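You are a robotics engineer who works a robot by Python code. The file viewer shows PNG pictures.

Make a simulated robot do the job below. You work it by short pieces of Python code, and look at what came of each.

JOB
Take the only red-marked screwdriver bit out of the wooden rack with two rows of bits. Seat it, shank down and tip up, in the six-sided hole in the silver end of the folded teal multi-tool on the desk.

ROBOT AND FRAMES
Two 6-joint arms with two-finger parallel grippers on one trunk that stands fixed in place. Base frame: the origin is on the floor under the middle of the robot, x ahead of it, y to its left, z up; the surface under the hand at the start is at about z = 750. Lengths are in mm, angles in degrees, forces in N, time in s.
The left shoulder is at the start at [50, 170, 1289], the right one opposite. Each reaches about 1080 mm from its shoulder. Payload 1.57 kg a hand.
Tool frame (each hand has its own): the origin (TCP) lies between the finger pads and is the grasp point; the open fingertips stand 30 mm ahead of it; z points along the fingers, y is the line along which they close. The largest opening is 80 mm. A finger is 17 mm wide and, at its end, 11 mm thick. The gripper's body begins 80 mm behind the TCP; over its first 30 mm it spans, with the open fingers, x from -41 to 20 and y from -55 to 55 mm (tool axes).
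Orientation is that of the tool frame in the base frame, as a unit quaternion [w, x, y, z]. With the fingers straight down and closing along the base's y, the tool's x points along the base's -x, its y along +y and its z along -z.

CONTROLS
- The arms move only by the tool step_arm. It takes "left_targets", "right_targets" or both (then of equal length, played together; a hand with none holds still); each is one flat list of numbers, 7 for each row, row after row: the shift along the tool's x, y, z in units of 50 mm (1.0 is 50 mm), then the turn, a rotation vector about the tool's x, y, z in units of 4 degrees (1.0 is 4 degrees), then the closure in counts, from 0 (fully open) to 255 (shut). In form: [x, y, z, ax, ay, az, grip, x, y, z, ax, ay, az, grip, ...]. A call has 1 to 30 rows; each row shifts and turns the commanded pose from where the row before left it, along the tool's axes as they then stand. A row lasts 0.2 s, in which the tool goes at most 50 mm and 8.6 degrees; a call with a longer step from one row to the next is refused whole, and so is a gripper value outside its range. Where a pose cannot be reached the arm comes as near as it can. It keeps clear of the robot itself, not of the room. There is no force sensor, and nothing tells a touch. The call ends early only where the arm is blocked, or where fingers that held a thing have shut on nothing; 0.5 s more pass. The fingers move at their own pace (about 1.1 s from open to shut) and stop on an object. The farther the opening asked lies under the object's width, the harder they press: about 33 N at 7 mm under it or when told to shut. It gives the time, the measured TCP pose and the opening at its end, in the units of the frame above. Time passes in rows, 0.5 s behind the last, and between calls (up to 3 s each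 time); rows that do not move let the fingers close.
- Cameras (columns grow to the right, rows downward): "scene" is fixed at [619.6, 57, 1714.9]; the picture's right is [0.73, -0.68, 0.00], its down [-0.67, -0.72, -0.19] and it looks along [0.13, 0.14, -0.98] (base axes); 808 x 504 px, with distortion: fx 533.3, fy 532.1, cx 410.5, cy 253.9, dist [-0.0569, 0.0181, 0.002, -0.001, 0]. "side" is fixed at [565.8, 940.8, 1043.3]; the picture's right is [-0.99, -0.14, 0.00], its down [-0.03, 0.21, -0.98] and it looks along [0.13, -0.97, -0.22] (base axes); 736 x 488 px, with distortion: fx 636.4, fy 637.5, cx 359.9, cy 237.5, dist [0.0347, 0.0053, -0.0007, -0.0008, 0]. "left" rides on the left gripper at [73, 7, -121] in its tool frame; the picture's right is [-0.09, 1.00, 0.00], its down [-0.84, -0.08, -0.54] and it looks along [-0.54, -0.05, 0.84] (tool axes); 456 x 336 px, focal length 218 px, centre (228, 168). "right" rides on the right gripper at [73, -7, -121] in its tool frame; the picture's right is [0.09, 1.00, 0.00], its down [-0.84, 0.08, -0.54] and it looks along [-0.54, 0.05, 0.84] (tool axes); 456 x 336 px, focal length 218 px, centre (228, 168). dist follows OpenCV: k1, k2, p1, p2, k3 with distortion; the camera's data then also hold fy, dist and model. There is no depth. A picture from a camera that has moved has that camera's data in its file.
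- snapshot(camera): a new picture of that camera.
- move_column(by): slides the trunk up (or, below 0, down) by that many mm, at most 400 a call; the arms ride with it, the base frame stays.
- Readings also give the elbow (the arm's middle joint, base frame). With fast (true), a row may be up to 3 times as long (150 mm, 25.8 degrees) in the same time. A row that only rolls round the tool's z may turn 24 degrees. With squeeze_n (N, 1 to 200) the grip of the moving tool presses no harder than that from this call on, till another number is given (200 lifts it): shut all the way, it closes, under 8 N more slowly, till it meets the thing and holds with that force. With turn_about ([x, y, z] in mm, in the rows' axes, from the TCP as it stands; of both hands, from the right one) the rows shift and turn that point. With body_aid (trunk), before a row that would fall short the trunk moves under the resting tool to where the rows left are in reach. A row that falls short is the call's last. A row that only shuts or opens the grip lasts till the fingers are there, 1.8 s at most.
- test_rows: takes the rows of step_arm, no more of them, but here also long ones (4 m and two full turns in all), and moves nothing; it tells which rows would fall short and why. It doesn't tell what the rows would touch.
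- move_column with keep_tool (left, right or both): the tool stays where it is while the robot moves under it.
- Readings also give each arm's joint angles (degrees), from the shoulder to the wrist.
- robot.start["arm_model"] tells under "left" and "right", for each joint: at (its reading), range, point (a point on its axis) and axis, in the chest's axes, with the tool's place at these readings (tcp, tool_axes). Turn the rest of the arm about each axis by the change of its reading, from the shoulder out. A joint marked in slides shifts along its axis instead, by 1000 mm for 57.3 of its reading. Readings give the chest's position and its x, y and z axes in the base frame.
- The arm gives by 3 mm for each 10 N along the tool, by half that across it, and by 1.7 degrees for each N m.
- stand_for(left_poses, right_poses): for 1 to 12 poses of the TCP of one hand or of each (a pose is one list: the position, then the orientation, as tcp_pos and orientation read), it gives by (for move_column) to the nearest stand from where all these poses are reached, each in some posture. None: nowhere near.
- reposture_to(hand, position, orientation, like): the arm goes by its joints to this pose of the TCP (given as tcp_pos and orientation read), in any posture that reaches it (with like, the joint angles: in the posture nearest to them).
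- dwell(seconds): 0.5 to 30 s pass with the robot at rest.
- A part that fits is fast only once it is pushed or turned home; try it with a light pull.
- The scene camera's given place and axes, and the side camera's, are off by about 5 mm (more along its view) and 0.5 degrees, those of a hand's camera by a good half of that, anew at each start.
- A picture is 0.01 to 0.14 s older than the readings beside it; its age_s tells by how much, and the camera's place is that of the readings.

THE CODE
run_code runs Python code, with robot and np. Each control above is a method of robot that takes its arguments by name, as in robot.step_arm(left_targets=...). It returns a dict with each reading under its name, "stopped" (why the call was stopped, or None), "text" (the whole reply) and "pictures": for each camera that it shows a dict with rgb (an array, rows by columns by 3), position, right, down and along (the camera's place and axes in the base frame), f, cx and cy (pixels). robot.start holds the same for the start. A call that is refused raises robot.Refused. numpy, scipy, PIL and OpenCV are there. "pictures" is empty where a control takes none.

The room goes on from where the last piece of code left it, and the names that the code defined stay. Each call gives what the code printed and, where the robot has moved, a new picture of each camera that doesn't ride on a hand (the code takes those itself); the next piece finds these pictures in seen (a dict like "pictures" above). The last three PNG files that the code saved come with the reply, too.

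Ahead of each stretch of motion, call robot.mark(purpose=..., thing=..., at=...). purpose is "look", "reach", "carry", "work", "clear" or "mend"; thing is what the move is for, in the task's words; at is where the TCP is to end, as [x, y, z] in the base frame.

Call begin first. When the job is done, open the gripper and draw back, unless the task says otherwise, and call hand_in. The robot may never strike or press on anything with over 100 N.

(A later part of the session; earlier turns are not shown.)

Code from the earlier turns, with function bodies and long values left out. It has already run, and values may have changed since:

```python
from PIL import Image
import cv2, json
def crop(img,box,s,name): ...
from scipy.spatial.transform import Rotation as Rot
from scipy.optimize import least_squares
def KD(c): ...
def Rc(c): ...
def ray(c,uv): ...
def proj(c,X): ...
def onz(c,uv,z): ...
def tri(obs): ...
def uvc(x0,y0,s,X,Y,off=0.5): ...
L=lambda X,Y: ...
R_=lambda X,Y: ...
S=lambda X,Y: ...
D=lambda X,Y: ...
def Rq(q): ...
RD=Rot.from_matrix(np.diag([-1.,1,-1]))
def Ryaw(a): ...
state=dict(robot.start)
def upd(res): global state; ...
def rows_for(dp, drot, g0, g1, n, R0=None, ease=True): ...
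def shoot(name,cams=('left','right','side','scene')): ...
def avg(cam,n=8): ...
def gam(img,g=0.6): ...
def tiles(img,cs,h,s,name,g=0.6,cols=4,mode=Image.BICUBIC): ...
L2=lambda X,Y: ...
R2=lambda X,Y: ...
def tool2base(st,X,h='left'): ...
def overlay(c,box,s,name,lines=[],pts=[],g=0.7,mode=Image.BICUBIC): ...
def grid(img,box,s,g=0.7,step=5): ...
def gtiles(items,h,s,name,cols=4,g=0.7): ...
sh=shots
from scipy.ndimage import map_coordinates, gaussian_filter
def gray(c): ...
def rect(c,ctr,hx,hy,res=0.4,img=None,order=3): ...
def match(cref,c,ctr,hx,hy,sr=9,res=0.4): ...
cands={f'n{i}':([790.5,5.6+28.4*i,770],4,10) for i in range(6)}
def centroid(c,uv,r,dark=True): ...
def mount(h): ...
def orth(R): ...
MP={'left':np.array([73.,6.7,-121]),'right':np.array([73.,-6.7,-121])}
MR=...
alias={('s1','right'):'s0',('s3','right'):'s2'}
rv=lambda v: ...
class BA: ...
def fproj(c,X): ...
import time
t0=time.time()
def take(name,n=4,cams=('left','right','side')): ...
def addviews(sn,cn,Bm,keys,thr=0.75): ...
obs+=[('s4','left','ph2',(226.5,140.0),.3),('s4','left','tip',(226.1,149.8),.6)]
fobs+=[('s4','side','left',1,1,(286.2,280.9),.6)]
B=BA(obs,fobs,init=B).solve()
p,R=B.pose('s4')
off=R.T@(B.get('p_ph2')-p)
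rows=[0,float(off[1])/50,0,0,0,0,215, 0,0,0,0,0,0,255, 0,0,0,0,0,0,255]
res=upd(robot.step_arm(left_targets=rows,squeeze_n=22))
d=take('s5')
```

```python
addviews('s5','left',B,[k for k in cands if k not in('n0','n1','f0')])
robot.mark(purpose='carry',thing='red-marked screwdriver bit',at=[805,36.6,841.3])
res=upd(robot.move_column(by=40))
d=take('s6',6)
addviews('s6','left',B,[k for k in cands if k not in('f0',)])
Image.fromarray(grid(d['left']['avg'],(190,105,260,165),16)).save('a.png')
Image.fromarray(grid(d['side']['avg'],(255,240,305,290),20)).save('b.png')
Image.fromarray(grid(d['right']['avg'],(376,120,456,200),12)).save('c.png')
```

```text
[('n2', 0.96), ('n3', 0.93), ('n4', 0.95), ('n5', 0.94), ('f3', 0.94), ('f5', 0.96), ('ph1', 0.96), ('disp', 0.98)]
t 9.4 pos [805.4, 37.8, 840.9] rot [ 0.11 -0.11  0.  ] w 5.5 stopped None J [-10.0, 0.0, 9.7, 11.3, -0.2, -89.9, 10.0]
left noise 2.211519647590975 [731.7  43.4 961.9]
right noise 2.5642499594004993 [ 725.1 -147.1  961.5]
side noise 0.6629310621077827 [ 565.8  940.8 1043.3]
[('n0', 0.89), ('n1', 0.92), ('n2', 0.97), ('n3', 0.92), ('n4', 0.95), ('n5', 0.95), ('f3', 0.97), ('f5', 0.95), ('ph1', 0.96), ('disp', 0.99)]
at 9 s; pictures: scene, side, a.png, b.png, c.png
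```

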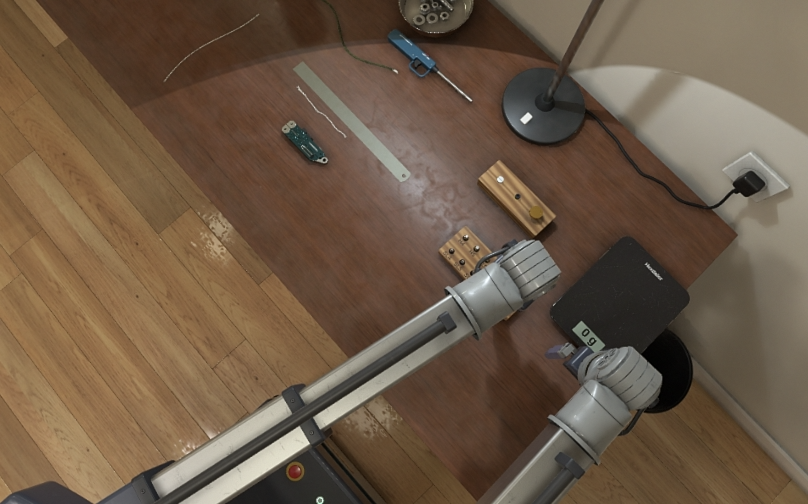

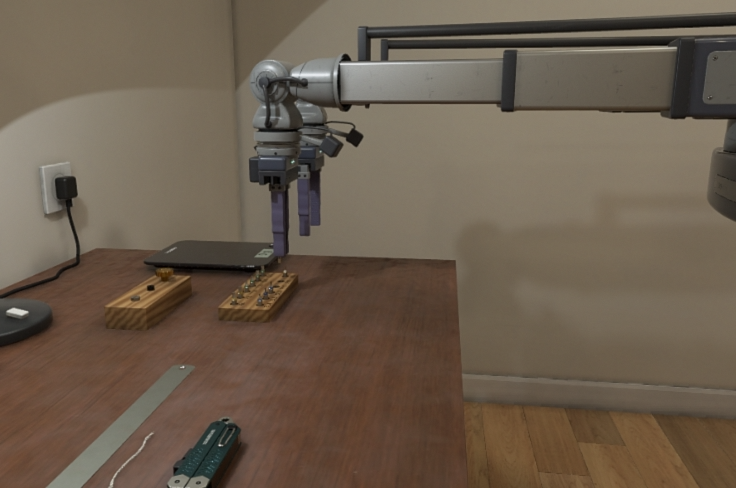

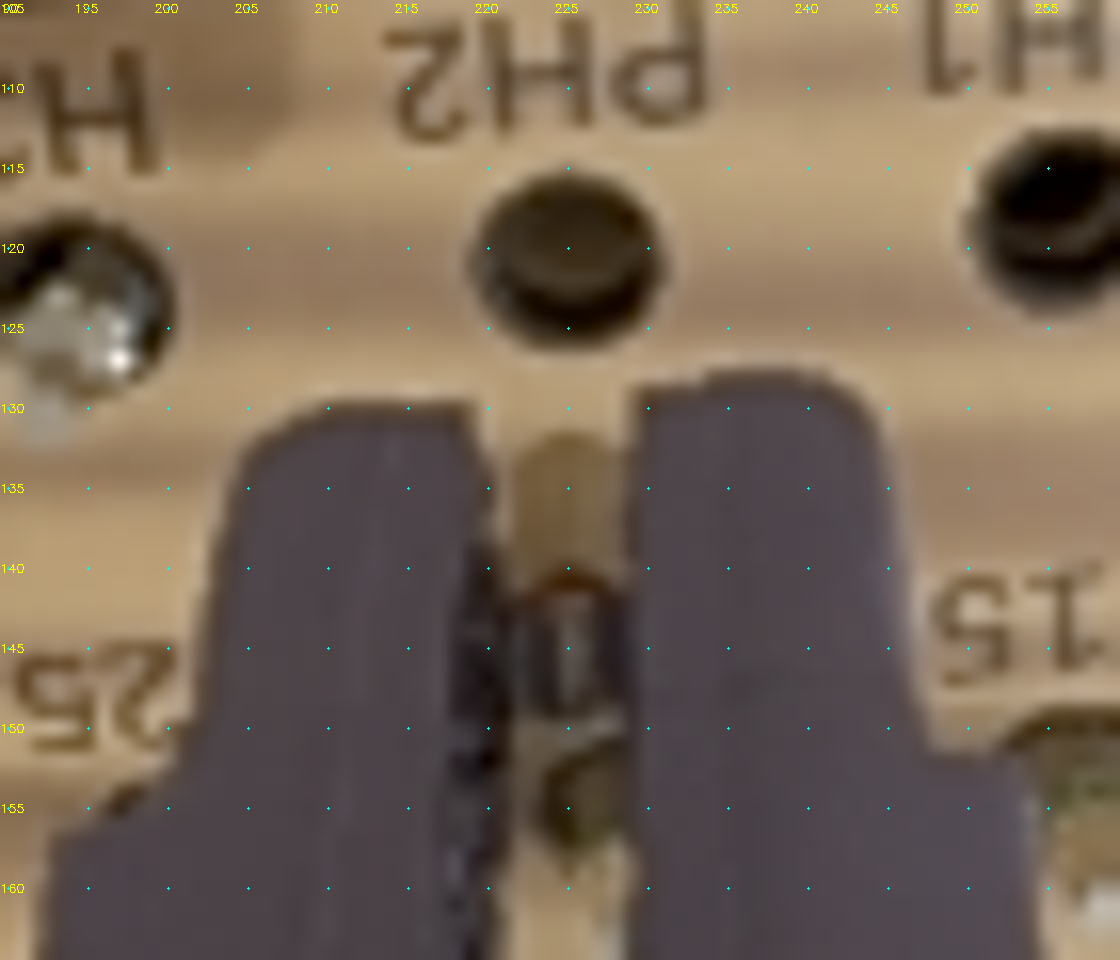

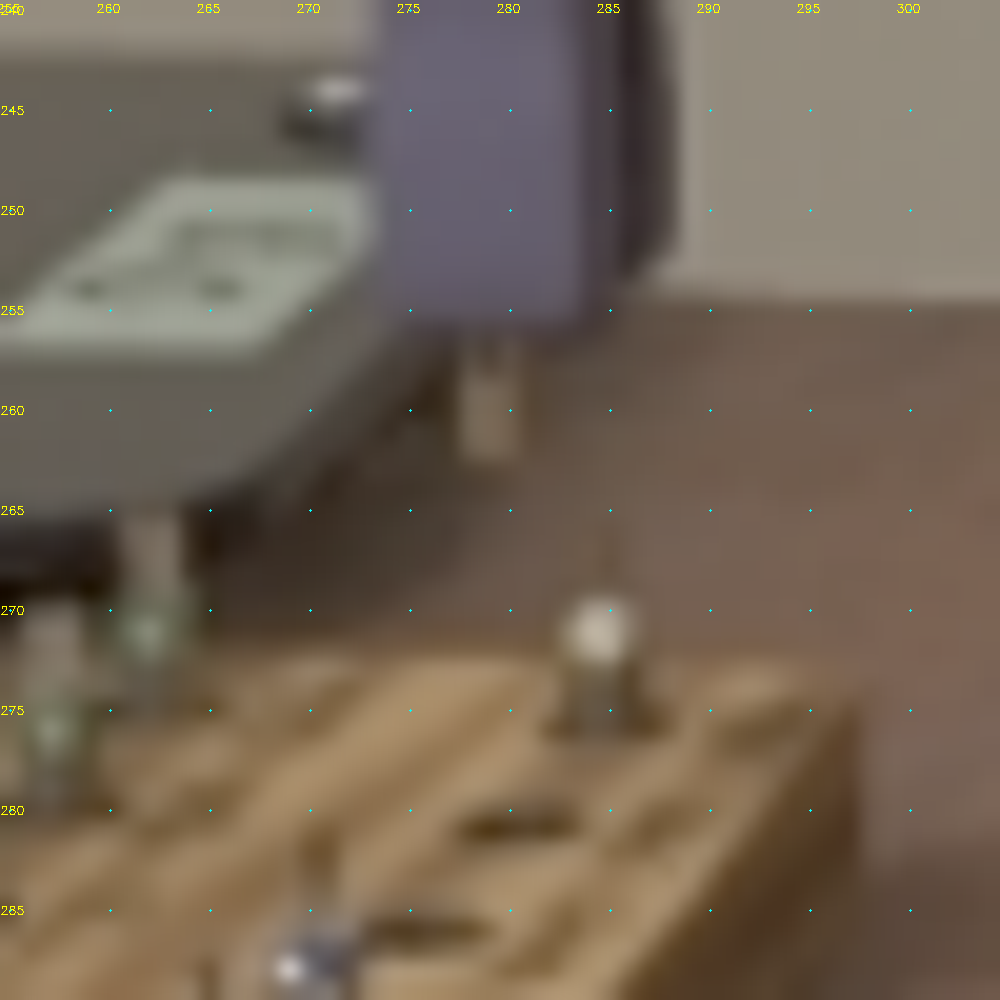

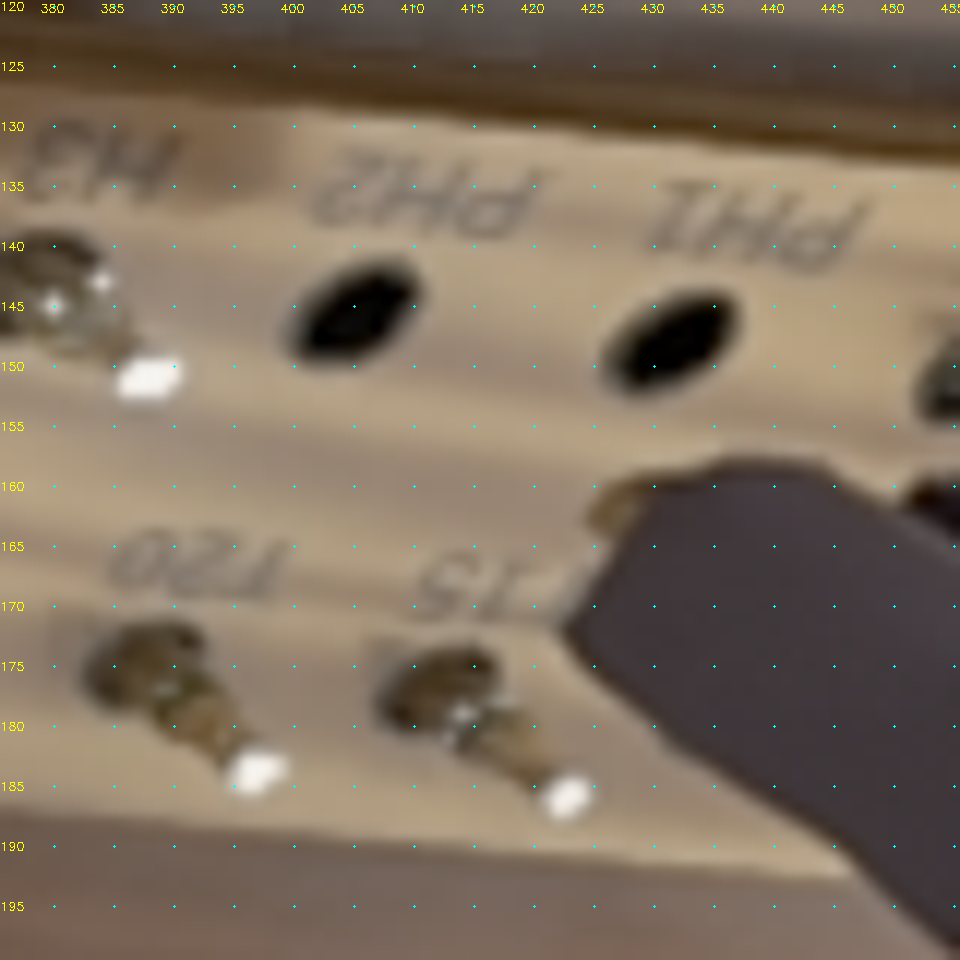

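```python
def rectrgb(c,ctr,hx,hy,res=0.05,order=3):
    A=np.asarray(c.get('avg',c['rgb']),float)
    return np.stack([rect(c,ctr,hx,hy,res,A[...,k],order) for k in range(3)],-1)
H=B.get('p_hole').copy(); print(H,B.get('p_scr'),B.get('p_piv1'),B.get('p_piv2'),B.get('p_rul'))
vs=[('s3','side'),('s3','scene'),('s0','left'),('s1','left')]
T=[gam(rectrgb(B.cam(*v),H,14,14),0.7) for v in vs]
Image.fromarray(np.vstack([np.hstack(T[:2]),np.hstack(T[2:])])).save('a.png')
def backplane(c,U,V,z):
    K,D=KD(c); p=cv2.undistortPoints(np.stack([U.ravel(),V.ravel()],1)[:,None].astype(float),K,D)[:,0]
    dd=np.c_[p,np.ones(len(p))]@Rc(c); o=np.array(c['position']); X=o+dd*((z-o[2])/dd[:,2])[:,None]
    return X[:,0].reshape(U.shape),X[:,1].reshape(U.shape)
def hexfit(c,H,ang,rad=5.6,ss=6,hw=9,lin=1.0,ret=False,maskf=None):
    u0,v0=np.round(proj(c,H)[0]).astype(int); g=(gray(c)/255.)**lin
    us=np.arange(u0-hw,u0+hw+1); vs_=np.arange(v0-hw,v0+hw+1); U,V=np.meshgrid(us,vs_); G=g[np.clip(V,0,g.shape[0]-1),np.clip(U,0,g.shape[1]-1)]
    X0,Y0=backplane(c,U,V,H[2]); m=np.hypot(X0-H[0],Y0-H[1])<rad
    if maskf is not None: m&=maskf(U,V)
    o=(np.arange(ss)+.5)/ss-.5; Us,Vs=np.meshgrid((us[:,None]+o).ravel(),(vs_[:,None]+o).ravel()); X,Y=backplane(c,Us,Vs,H[2])
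    def model(q):
        x,y=X-H[0]-q[0],Y-H[1]-q[1]
        dd=np.hypot(x,y) if ang is None else np.max([abs(x*np.cos(a)+y*np.sin(a)) for a in np.radians(ang+np.array([30,90,150]))],0)
        I=np.clip((dd-q[2])/0.2+.5,0,1).reshape(len(vs_),ss,len(us),ss).mean((1,3))
        I=gaussian_filter(I,abs(q[3]),mode='nearest',truncate=6)
        I=I+q[6]*(I-gaussian_filter(I,1.2,mode='nearest'))
        return q[4]+(q[5]-q[4])*I
    r=least_squares(lambda q:np.r_[(model(q)-G)[m],0.02*(q[6]-.3)],[0,0,3.3,.55,G[m].min(),G[m].max(),.3])
    if ret: return r.x,model(r.x),G,m
    return r.x,np.sqrt(np.mean(r.fun**2))*255
for v in vs:
    c=B.cam(*v); print(v,[(a,round(hexfit(c,H,a)[1],2)) for a in [None,-20,-10,0,10,20,30]],hexfit(c,H,0)[0])
```

```text
[752.25 443.59 762.49] [754.38 456.54 765.65] [754.26 541.93 766.13] [738.11 541.92 766.49] [845.16 319.61 751.4 ]
('s3', 'side') [(None, np.float64(16.36)), (-20, np.float64(16.32)), (-10, np.float64(16.41)), (0, np.float64(16.43)), (10, np.float64(16.39)), (20, np.float64(16.4)), (30, np.float64(16.22))] [0.05 0.95 3.06 0.87 0.2  0.36 3.65]
('s3', 'scene') [(None, np.float64(9.19)), (-20, np.float64(9.26)), (-10, np.float64(10.23)), (0, np.float64(9.42)), (10, np.float64(9.47)), (20, np.float64(9.46)), (30, np.float64(9.24))] [ 0.19 -0.2   2.86  0.52  0.11  0.62  0.41]
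('s0', 'left') [(None, np.float64(12.62)), (-20, np.float64(12.83)), (-10, np.float64(12.05)), (0, np.float64(12.0)), (10, np.float64(12.4)), (20, np.float64(13.31)), (30, np.float64(13.65))] [ 0.09 -0.    2.97  0.62  0.29  0.59  2.34]
('s1', 'left') [(None, np.float64(11.9)), (-20, np.float64(12.71)), (-10, np.float64(11.71)), (0, np.float64(11.04)), (10, np.float64(11.51)), (20, np.float64(12.12)), (30, np.float64(12.76))] [0.27 0.39 3.14 0.65 0.22 0.58 1.47]
at 9 s; pictures: a.png
```

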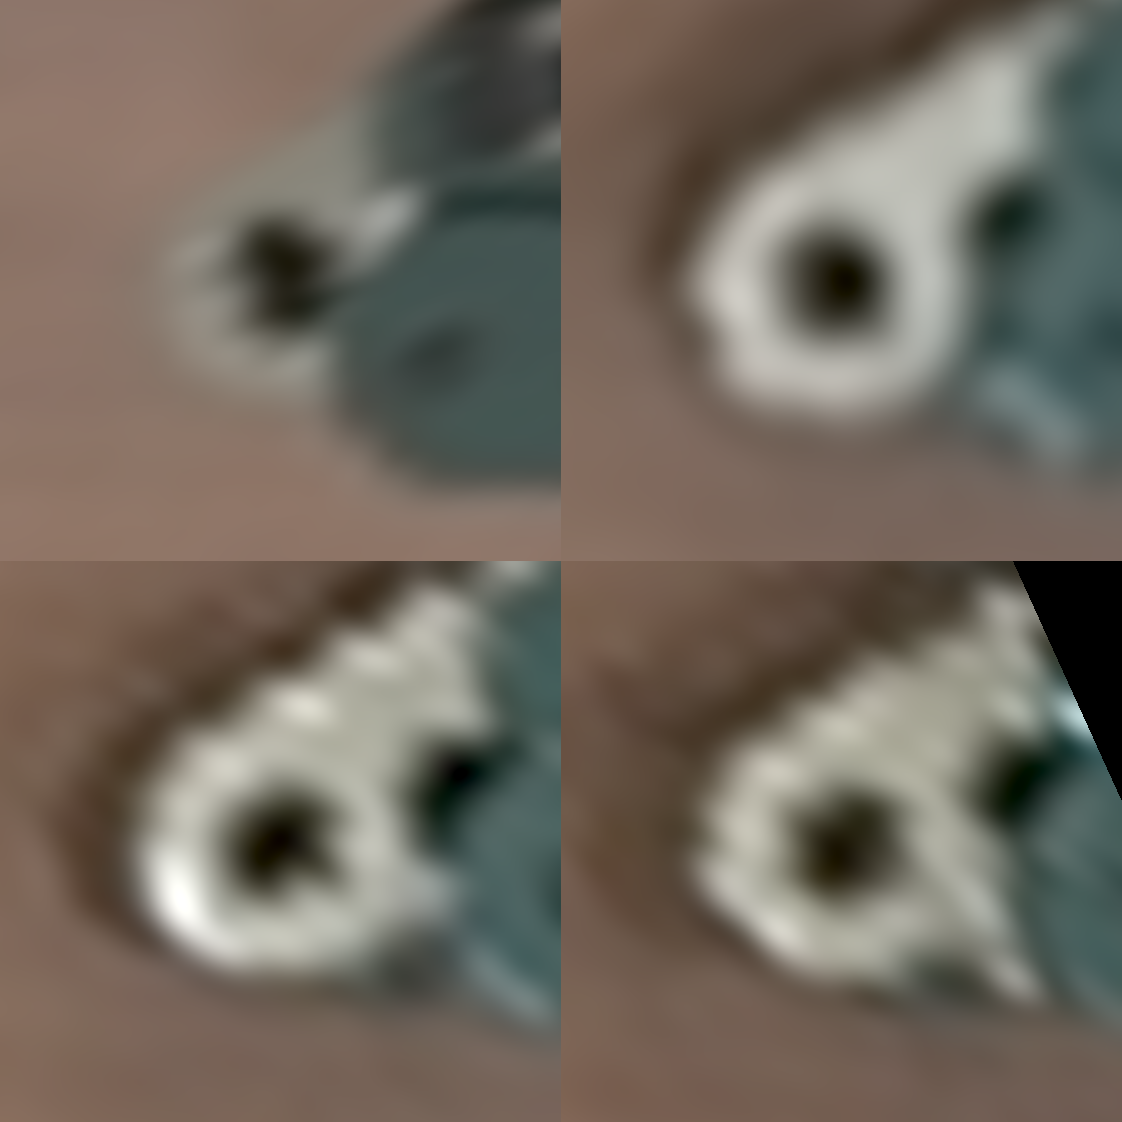

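```python
def rows_prof(dp,drot,g,prof,R0=None):
    R0=R0 or Rq(state['left_orientation'])
    s=np.r_[0,np.cumsum(prof)]/np.sum(prof); rows=[]
    for i in range(len(prof)):
        Ra=Rot.from_rotvec(np.array(drot)*s[i],degrees=True)*R0; Rb=Rot.from_rotvec(np.array(drot)*s[i+1],degrees=True)*R0
        dd=Ra.inv().apply(np.array(dp,float)*(s[i+1]-s[i]))/50; w=(Ra.inv()*Rb).as_rotvec(degrees=True)/4
        rows+=[float(x) for x in dd]+[float(x) for x in w]+[float(g)]
    return rows
prof=[.3,.65]+[1]*20+[.75,.5,.2]
dp=np.array([752-804.8,425-37,0]); print(np.linalg.norm(dp)/sum(prof))
rows=rows_prof(dp,[0,0,0],255,prof)
t=robot.test_rows(left_targets=rows)['text']; print(t)
assert 'every row' in t
robot.mark(purpose='carry',thing='red-marked screwdriver bit',at=[750,443.5,841])
res=upd(robot.step_arm(left_targets=rows)); print(res['text'])
d=take('s7',8,cams=('left','side'))
crop(gam(d['left']['avg'],0.8),(0,0,456,336),3,'a.png')
Image.fromarray(grid(d['left']['avg'],(205,95,275,155),16)).save('b.png')
Image.fromarray(grid(d['side']['avg'],(195,350,265,435),12)).save('c.png')
```

```text
17.48107577364968
every row is in reach
t 15.0 pos [751.5, 425.5, 841.2] rot [ 0.11 -0.11  0.  ] w 5.5 stopped None J [20.0, 0.0, 9.2, 10.6, -0.2, -89.8, -20.0]
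t: 15.0
left_tcp_pos: [751.5, 425.5, 841.2]
left_orientation: [0.001, 0.0, 1.0, 0.001]
left_width: 5.5
left_joint angles: [20.0, 0.0, 9.2, 10.6, -0.2, -89.8, -20.0]
left_elbow: [659.3, 390.7, 1061.5]
right_tcp_pos: [798.0, -142.1, 840.5]
right_orientation: [-0.001, 0.0, 1.0, 0.001]
right_width: 79.8
right_joint angles: [-2.2, 0.0, 8.5, 11.4, 0.0, -90.0, 2.2]
right_elbow: [699.0, -144.4, 1060.2]
left joints allow a turn about the tool's z of: [150.0, -190.0]
trunk travel left (down, up): [-567.0, 403.0]
chest position: [0.1, 1.2, 1060.7]
chest axes: [[1.0, 0.0, -0.0009], [0.0, 1.0, -0.0004], [0.0009, 0.0004, 1.0]]
left noise 3.9091092244788306 [678.4 431.  961.6]
side noise 0.6906615691179249 [ 565.8  940.8 1043.3]
at 15 s; pictures: scene, side, a.png, b.png, c.png
```

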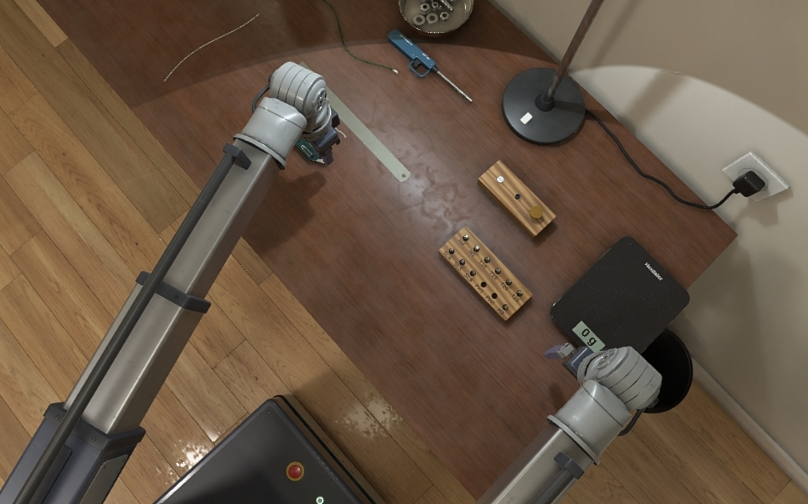

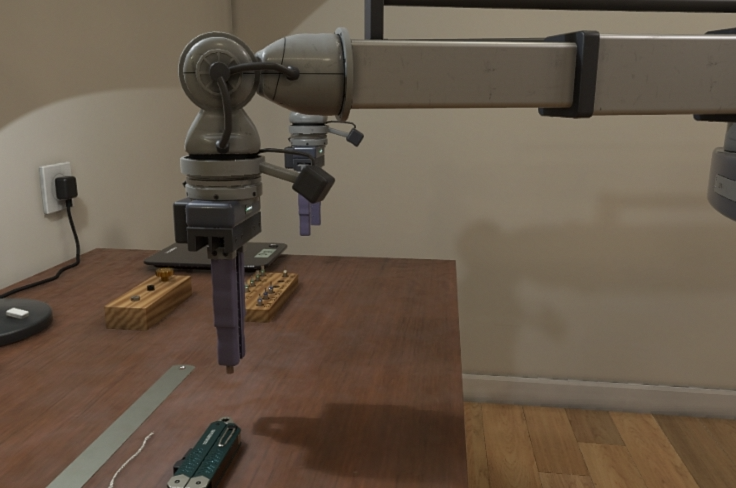

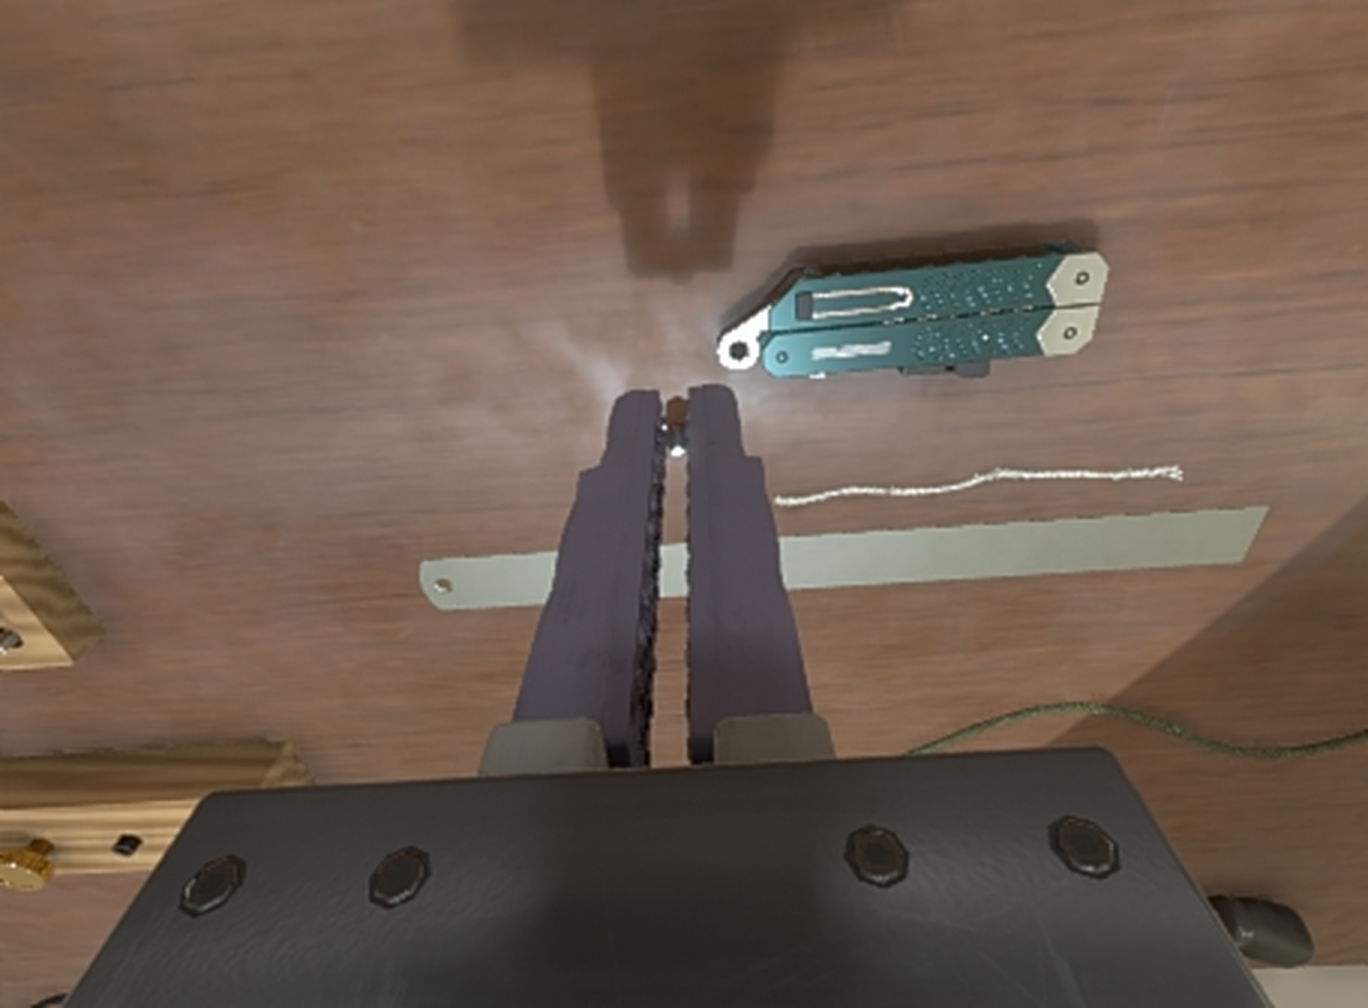

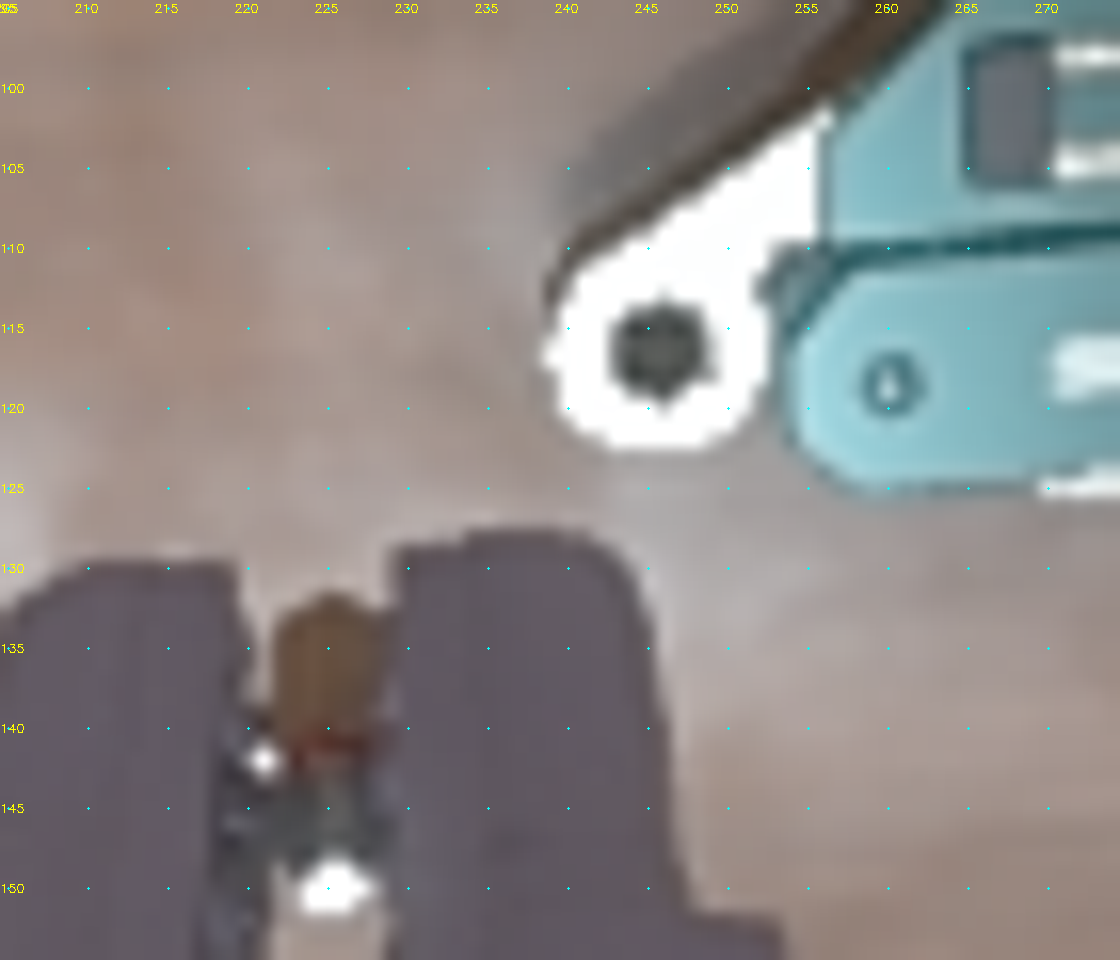

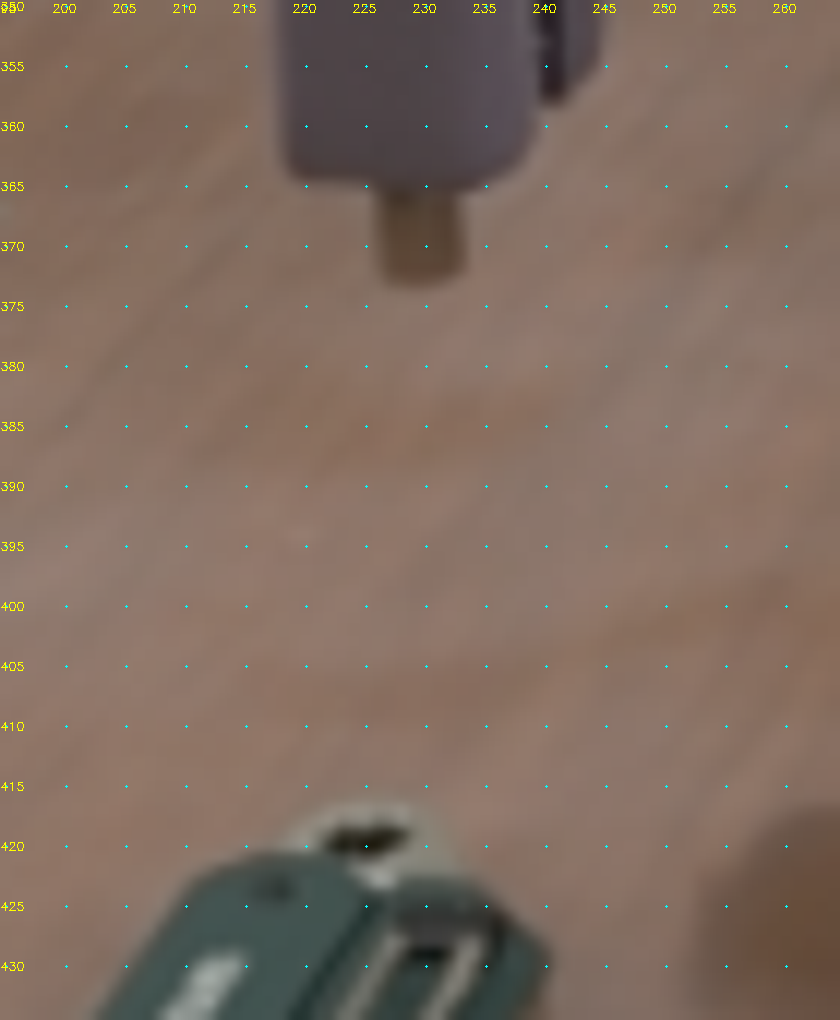

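```python
d=sh['s7']
gtiles([(d['left'],(147,194)),(d['left'],(360,92)),(d['left'],(356,111)),(d['left'],(252,117)),(d['side'],(177,474)),(d['side'],(198,474)),(d['side'],(232,362)),(d['side'],(222,421))],13,14,'a.png')
def pix(c,box,s,name=None,g=0.8):
    im=np.array(Image.fromarray(gam(c.get('avg',c['rgb']),g)).crop(box).resize(((box[2]-box[0])*s,(box[3]-box[1])*s),Image.NEAREST))
    if name: Image.fromarray(im).save(name)
    return im
np.set_printoptions(linewidth=200)
print(gray(d['left'])[111:123,240:252].round().astype(int))
print(gray(d['side'])[415:425,218:232].round().astype(int))
print(gray(d['side'])[362:377,222:238].round().astype(int))
print(gray(d['left'])[127:140,217:232].round().astype(int))
c=B.cam('s7','left')
Image.fromarray(gam(rectrgb(c,[746,492,766],24,62,0.1),0.9)).save('b.png')
Hh=onz(c,(245.8,116.3),762.5); print(Hh)
print([(a,round(float(hexfit(c,Hh,a,rad=5.2)[1]),2)) for a in [None,-20,-15,-10,-5,0,5,10,15,20,30]],hexfit(c,Hh,0,rad=5.2)[0])
```

```text
[[ 61 117 206 253 255 255 254 254 254 254 254 255]
 [102 252 255 255 255 255 254 254 255 254 254 253]
 [152 254 255 255 254 252 192 244 253 255 255 253]
 [252 255 255 251 129  97  67  89 129 252 255 254]
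 [254 255 254 129  43  44  49  41  73 210 254 255]
 [254 255 254 102  58  56  57  54  61 166 254 254]
 [255 255 254 100  46  57  60  52  58 164 254 255]
 [253 255 253 126  42  45  48  49  97 146 254 255]
 [254 255 255 244 126  97  58 129 252 254 255 253]
 [250 255 255 255 254 252 177 251 255 255 255 231]
 [153 252 254 255 255 255 254 255 255 254 251 148]
 [116 140 175 252 254 254 254 254 253 190 144 122]]
[[ 90  90  90  88  88  88  89  89  90  90  88  88  89  90]
 [ 91  90  88  88  90  91  93  95  95  95  92  91  92  93]
 [ 91  88  90  95 103 106 109 110 102 104 111 100  96  94]
 [ 89  93 100 106 107  87  91  92  73  78  96  95  98  96]
 [ 91 102 109  91  64  32  31  30  21  22  41  80  97  96]
 [ 92 101 107  77  34  15  18  11  14  33  63  94  99  98]
 [ 53  55  57  52  47  41  52  48  60  91 101 102  99  98]
 [ 43  45  46  46  47  50  76  99 115 111  94  90  89  89]
 [ 32  41  49  47  47  46  52  80 118 108  66  55  55  55]
 [ 29  38  49  47  47  46  44  41  48  53  42  42  42  41]]
[[39 39 40 40 38 39 40 40 40 40 41 43 45 47 48 48]
 [38 38 38 38 38 39 39 39 40 40 40 42 44 45 44 49]
 [39 39 39 38 37 38 38 37 38 38 38 39 40 44 53 68]
 [64 62 60 55 40 34 33 35 36 36 35 37 46 65 82 89]
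 [78 79 81 79 51 32 28 33 39 39 40 63 86 89 90 89]
 [79 80 81 79 55 37 35 37 40 38 40 64 87 88 87 85]
 [80 79 80 78 56 40 39 40 42 40 41 61 85 87 85 84]
 [78 78 79 78 58 43 41 42 43 41 41 58 84 86 84 86]
 [78 79 79 78 62 47 43 44 44 42 41 56 84 84 85 86]
 [79 80 82 80 64 48 45 45 45 44 43 56 85 86 86 87]
 [80 83 84 82 69 51 46 46 46 45 48 64 85 88 88 88]
 [82 83 83 81 77 64 59 56 57 62 71 84 89 90 89 89]
 [84 82 81 83 85 83 82 80 81 86 88 89 90 90 89 88]
 [85 84 83 86 87 88 89 90 89 89 89 89 91 91 89 87]
 [85 85 85 87 87 88 89 88 89 88 88 90 92 91 89 89]]
[[126 129 133 132 129 128 130 135 137 137 138 139 143 148 149]
 [125 127 130 129 129 128 129 131 133 136 140 147 149 140 139]
 [124 121 120 132 130 131 131 132 134 138 143 148 103  64  63]
 [ 61  61  83 137 136 136 138 140 140 146 146 147  90  51  54]
 [ 56  53  65 144 140 143 146 147 137 150 150 150  93  56  58]
 [ 59  56  67 150 152 149 140 100  62  68 109 147  99  59  59]
 [ 60  58  57 115 157 108  66  54  47  48  55  65  55  58  59]
 [ 59  58  54  81 139  68  47  54  52  52  51  49  51  60  60]
 [ 60  59  56  63 115  58  52  56  52  53  53  51  53  60  59]
 [ 60  58  51  62 114  59  51  55  51  52  52  50  53  60  60]
 [ 60  56  45  81 119  59  51  54  51  49  48  49  62  60  60]
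 [ 59  57  50  81 100  57  51  53  48  48  46  50  71  60  59]
 [ 59  56  53  48  49  50  50  52  47  47  47  60  74  61  59]]
[753.08 444.07 762.5 ]
[(None, 13.89), (-20, 17.24), (-15, 16.34), (-10, 14.49), (-5, 12.68), (0, 11.51), (5, 11.9), (10, 13.62), (15, 14.94), (20, 15.7), (30, 17.05)] [0.15 0.02 2.89 0.49 0.25 0.99 0.4 ]
at 15 s; pictures: a.png, b.png
```

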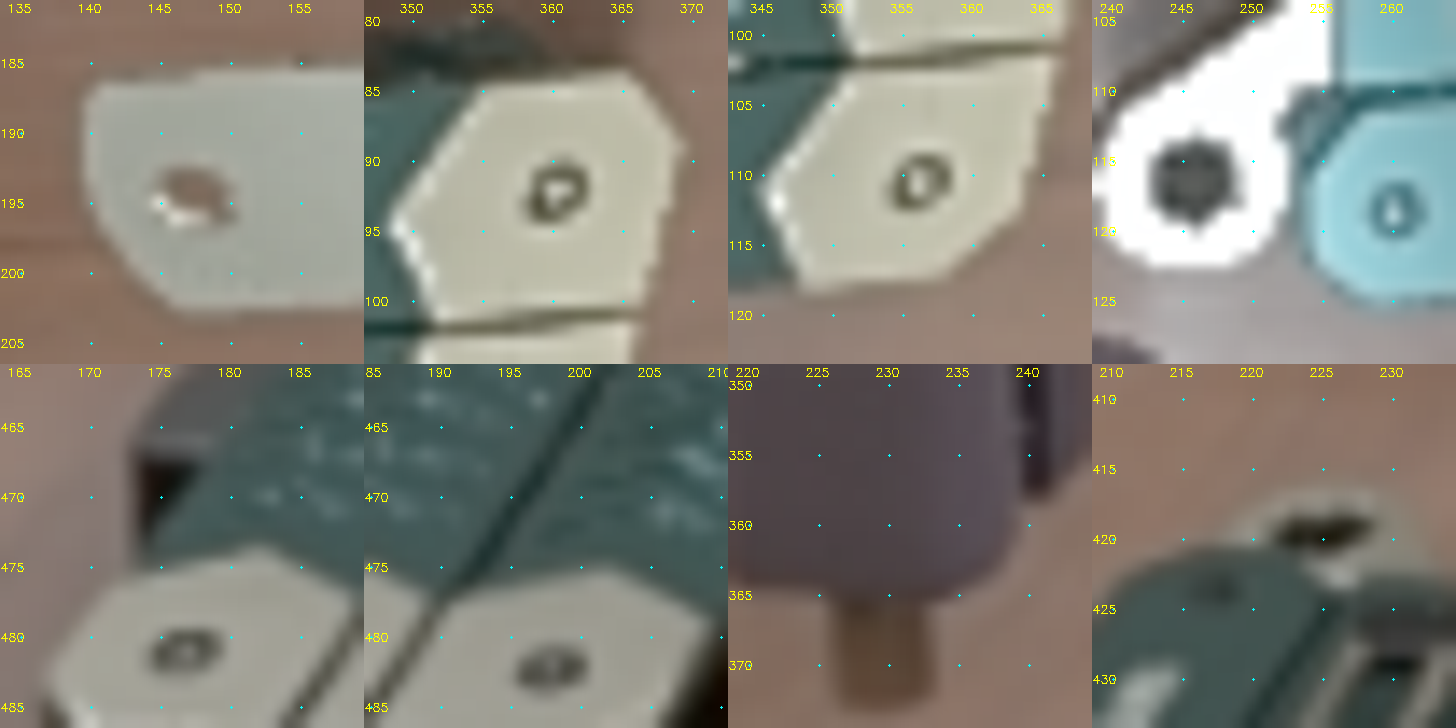

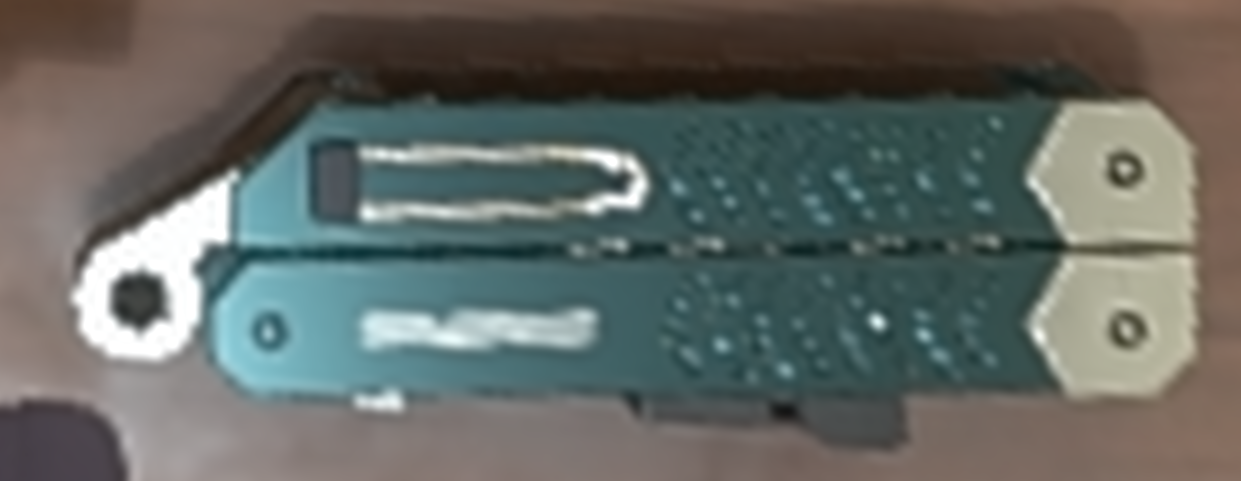

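```python
c=B.cam('s7','left'); q=hexfit(c,Hh,0.3,rad=5.2)[0]; huv=proj(c,Hh+[q[0],q[1],0])[0]; print(huv)
obs=[o for o in obs if o[0]!='s7' and not (o[1]=='side' and o[2] in('piv1','piv2','scr','hole'))]
obs+=[('s7','left','hole',tuple(huv),.15),('s7','left','scr',(260.2,118.5),.25),('s7','left','piv1',(356.3,110.5),.25),('s7','left','piv2',(360.3,92.3),.25),('s7','left','rul',(147.3,194.5),.4),
('s7','side','piv1',(176.8,480.9),.25),('s7','side','piv2',(197.9,482.3),.25),('s7','side','scr',(217.3,423.45),.25),('s7','side','hole',(225.0,419.55),.2)]
fobs+=[('s7','left','left',1,-1,(219.3,129.4),.3),('s7','left','left',1,1,(228.9,128.5),.3)]
tobs=[('s7','side','bit',(229.65,372.0),.25),('s6','side','bit',(279.2,262.2),.6)]
def extra(s,x):
    b=s.get('t_bit',x); p,R=s.pose('s7','left',x); c=s.cam('s7','left',x)
    e=(fproj(c,p+R@(b+[3.45,0,0]))-[225.45,131.3])/.3
    return list(e)+[b[1]/.3,(b[0]+2.3)/.6]
B=BA(obs,fobs,tobs,extra,init=B).solve(); B.show([('s7','left'),('s6','left'),('s5','left'),'p_hole','p_scr','p_piv1','p_piv2','p_rul','p_ph2','t_bit','m_left','m_side','fing']); print(extra(B,B.x))
p,R=B.pose('s7'); bw=p+R@B.get('t_bit'); print('bit',bw,'to hole',B.get('p_hole')-bw)
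# tip in tool frame, for tilt
c=B.cam('s7','left'); o,dv=ray(c,(225.5,149.9)); ot=R.T@(o-p); dt=R.T@dv
for L_ in [25]: 
    z=B.get('t_bit')[2]-L_; print('tip',ot+dt*(z-ot[2])/dt[2])
```

```text
[245.83 116.46]
cost 86.29190537491077 514 160
T s7 side bit [-0.11  0.01]
T s6 side bit [ 0.5  -0.34]
m_left [2.28 0.47 5.6  0.23 0.03 0.29 0.06] [0.29 0.45 0.72 0.12 0.1  0.08 0.18]
m_side [-0.75 -2.32 -4.7   0.22 -0.34  0.09 -0.01] [1.33 1.61 2.3  0.09 0.08 0.12 0.19]
fing [ 8.14  0.87 30.08] [0.16 0.1  0.49]
p_rul [845.8  319.47 751.16] [0.57 0.53 0.93]
p_hole [753.11 443.65 762.06] [0.58 0.56 0.9 ]
p_ph2 [806.92  36.5  768.54] [0.41 0.3  0.71]
p_piv1 [755.08 542.27 765.87] [0.7  0.75 0.99]
p_piv2 [739.03 541.99 765.87] [0.68 0.75 0.99]
p_scr [755.22 456.58 765.14] [0.61 0.59 0.92]
t_bit [-2.32  0.09 42.01] [0.33 0.2  0.81]
('s5', 'left') [805.12  36.88 801.52] [ 0.18  0.02 -0.03] [0.28 0.27 0.29 0.07 0.08 0.06]
('s6', 'left') [805.16  37.13 840.39] [ 0.21 -0.08 -0.02] [0.25 0.26 0.29 0.07 0.08 0.06]
('s7', 'left') [751.2  425.04 841.14] [ 0.16 -0.1  -0.04] [0.46 0.49 0.47 0.08 0.08 0.07]
[np.float64(-0.345242133698586), np.float64(-0.2569273072547655), np.float64(0.2952128247438423), np.float64(-0.03439797899137028)]
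bit [753.59 425.25 799.13] to hole [ -0.48  18.41 -37.07]
tip [-1.97  0.24 17.01]
at 15 s; pictures: none, as the robot has not moved
```

```python
robot.mark(purpose='carry',thing='red-marked screwdriver bit',at=[750.7,443.5,796])
rows=rows_prof([-0.48,18.4,0],[-0.1,0.08,0.33],255,[.7,1,.8,.35])
res=upd(robot.step_arm(left_targets=rows))
d=take('s8',6,cams=('left','side'))
# reference patches on the multi-tool, from the previous hand picture
tp={'scr':(5,5),'piv1':(6,7),'piv2':(6,7),'rul':(9,9)}
def addtool(sn,Bm,keys=tp,thr=0.8):
    c=Bm.cam(sn,'left'); cref=Bm.cam('s7','left'); out=[]
    for k in keys:
        uv,sc_=match(cref,c,Bm.get('p_'+k).copy(),*tp[k]); out.append((k,round(float(sc_),2),uv))
        if sc_>thr: obs.append((sn,'left',k,uv,0.2))
    print(out)
addtool('s8',B)
Image.fromarray(grid(d['left']['avg'],(195,95,265,155),16)).save('b.png')
Image.fromarray(grid(d['side']['avg'],(195,355,265,435),12)).save('c.png')
print(gray(d['side'])[371:387,217:233].round().astype(int))
c=B.cam('s8','left'); Hh=B.get('p_hole').copy(); q=hexfit(c,Hh,0.3,rad=5.2)[0]; Hh[:2]+=q[:2]; q=hexfit(c,Hh,0.3,rad=5.2)[0]; huv=proj(c,Hh+[q[0],q[1],0])[0]; print(huv,q)
print([(a,round(float(hexfit(c,Hh,a,rad=5.2)[1]),2)) for a in [None,-20,-15,-10,-5,0,5,10,15,20,30]])
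```

```text
t 16.0 pos [752.4, 443.0, 841.5] rot [ 0.11 -0.11  0.46] w 5.5 stopped None J [21.2, 0.0, 9.4, 10.8, -0.1, -89.9, -20.7]
left noise 4.488019247395984 [680.1 449.3 962.3]
side noise 0.6632645379660378 [ 565.8  940.8 1043.3]
[('scr', 0.92, array([240.53, 119.08])), ('piv1', 0.94, array([335.99, 111.94])), ('piv2', 0.96, array([339.16,  93.67])), ('rul', 0.88, array([131.94, 194.26]))]
[[40 40 40 40 40 40 40 41 43 45 45 46 45 55 78 85]
 [38 39 39 39 39 39 40 40 41 43 42 43 52 71 86 87]
 [38 37 37 37 38 38 38 38 39 42 48 59 75 87 88 88]
 [55 40 34 32 36 37 36 37 47 65 75 85 88 89 89 88]
 [72 45 34 31 35 37 36 36 57 87 88 89 88 89 88 87]
 [75 49 41 41 42 38 36 35 50 88 90 89 88 89 88 88]
 [75 51 43 44 43 39 37 36 50 88 89 88 88 89 89 91]
 [75 56 45 45 45 42 38 37 51 89 88 88 88 89 91 93]
 [75 59 47 47 47 43 39 39 51 88 88 87 87 90 92 94]
 [76 63 49 49 49 43 39 38 53 84 87 86 89 90 92 91]
 [80 71 52 48 49 42 41 48 69 86 85 86 89 90 91 89]
 [79 75 62 58 57 57 68 84 86 86 85 86 89 90 88 85]
 [79 80 81 81 81 82 85 86 85 83 84 85 87 87 85 83]
 [80 82 83 82 82 84 84 84 82 82 83 85 86 85 83 80]
 [82 83 82 82 83 84 83 81 81 81 83 85 85 83 82 81]
 [83 84 83 83 84 83 82 81 81 83 85 85 83 82 83 83]]
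[226.18 116.87] [ 0.   -0.    2.91  0.48  0.28  0.98  0.45]
[(None, 14.15), (-20, 18.61), (-15, 17.49), (-10, 15.82), (-5, 13.97), (0, 12.16), (5, 11.28), (10, 12.33), (15, 14.09), (20, 16.39), (30, 18.76)]
at 16 s; pictures: scene, side, b.png, c.png
```

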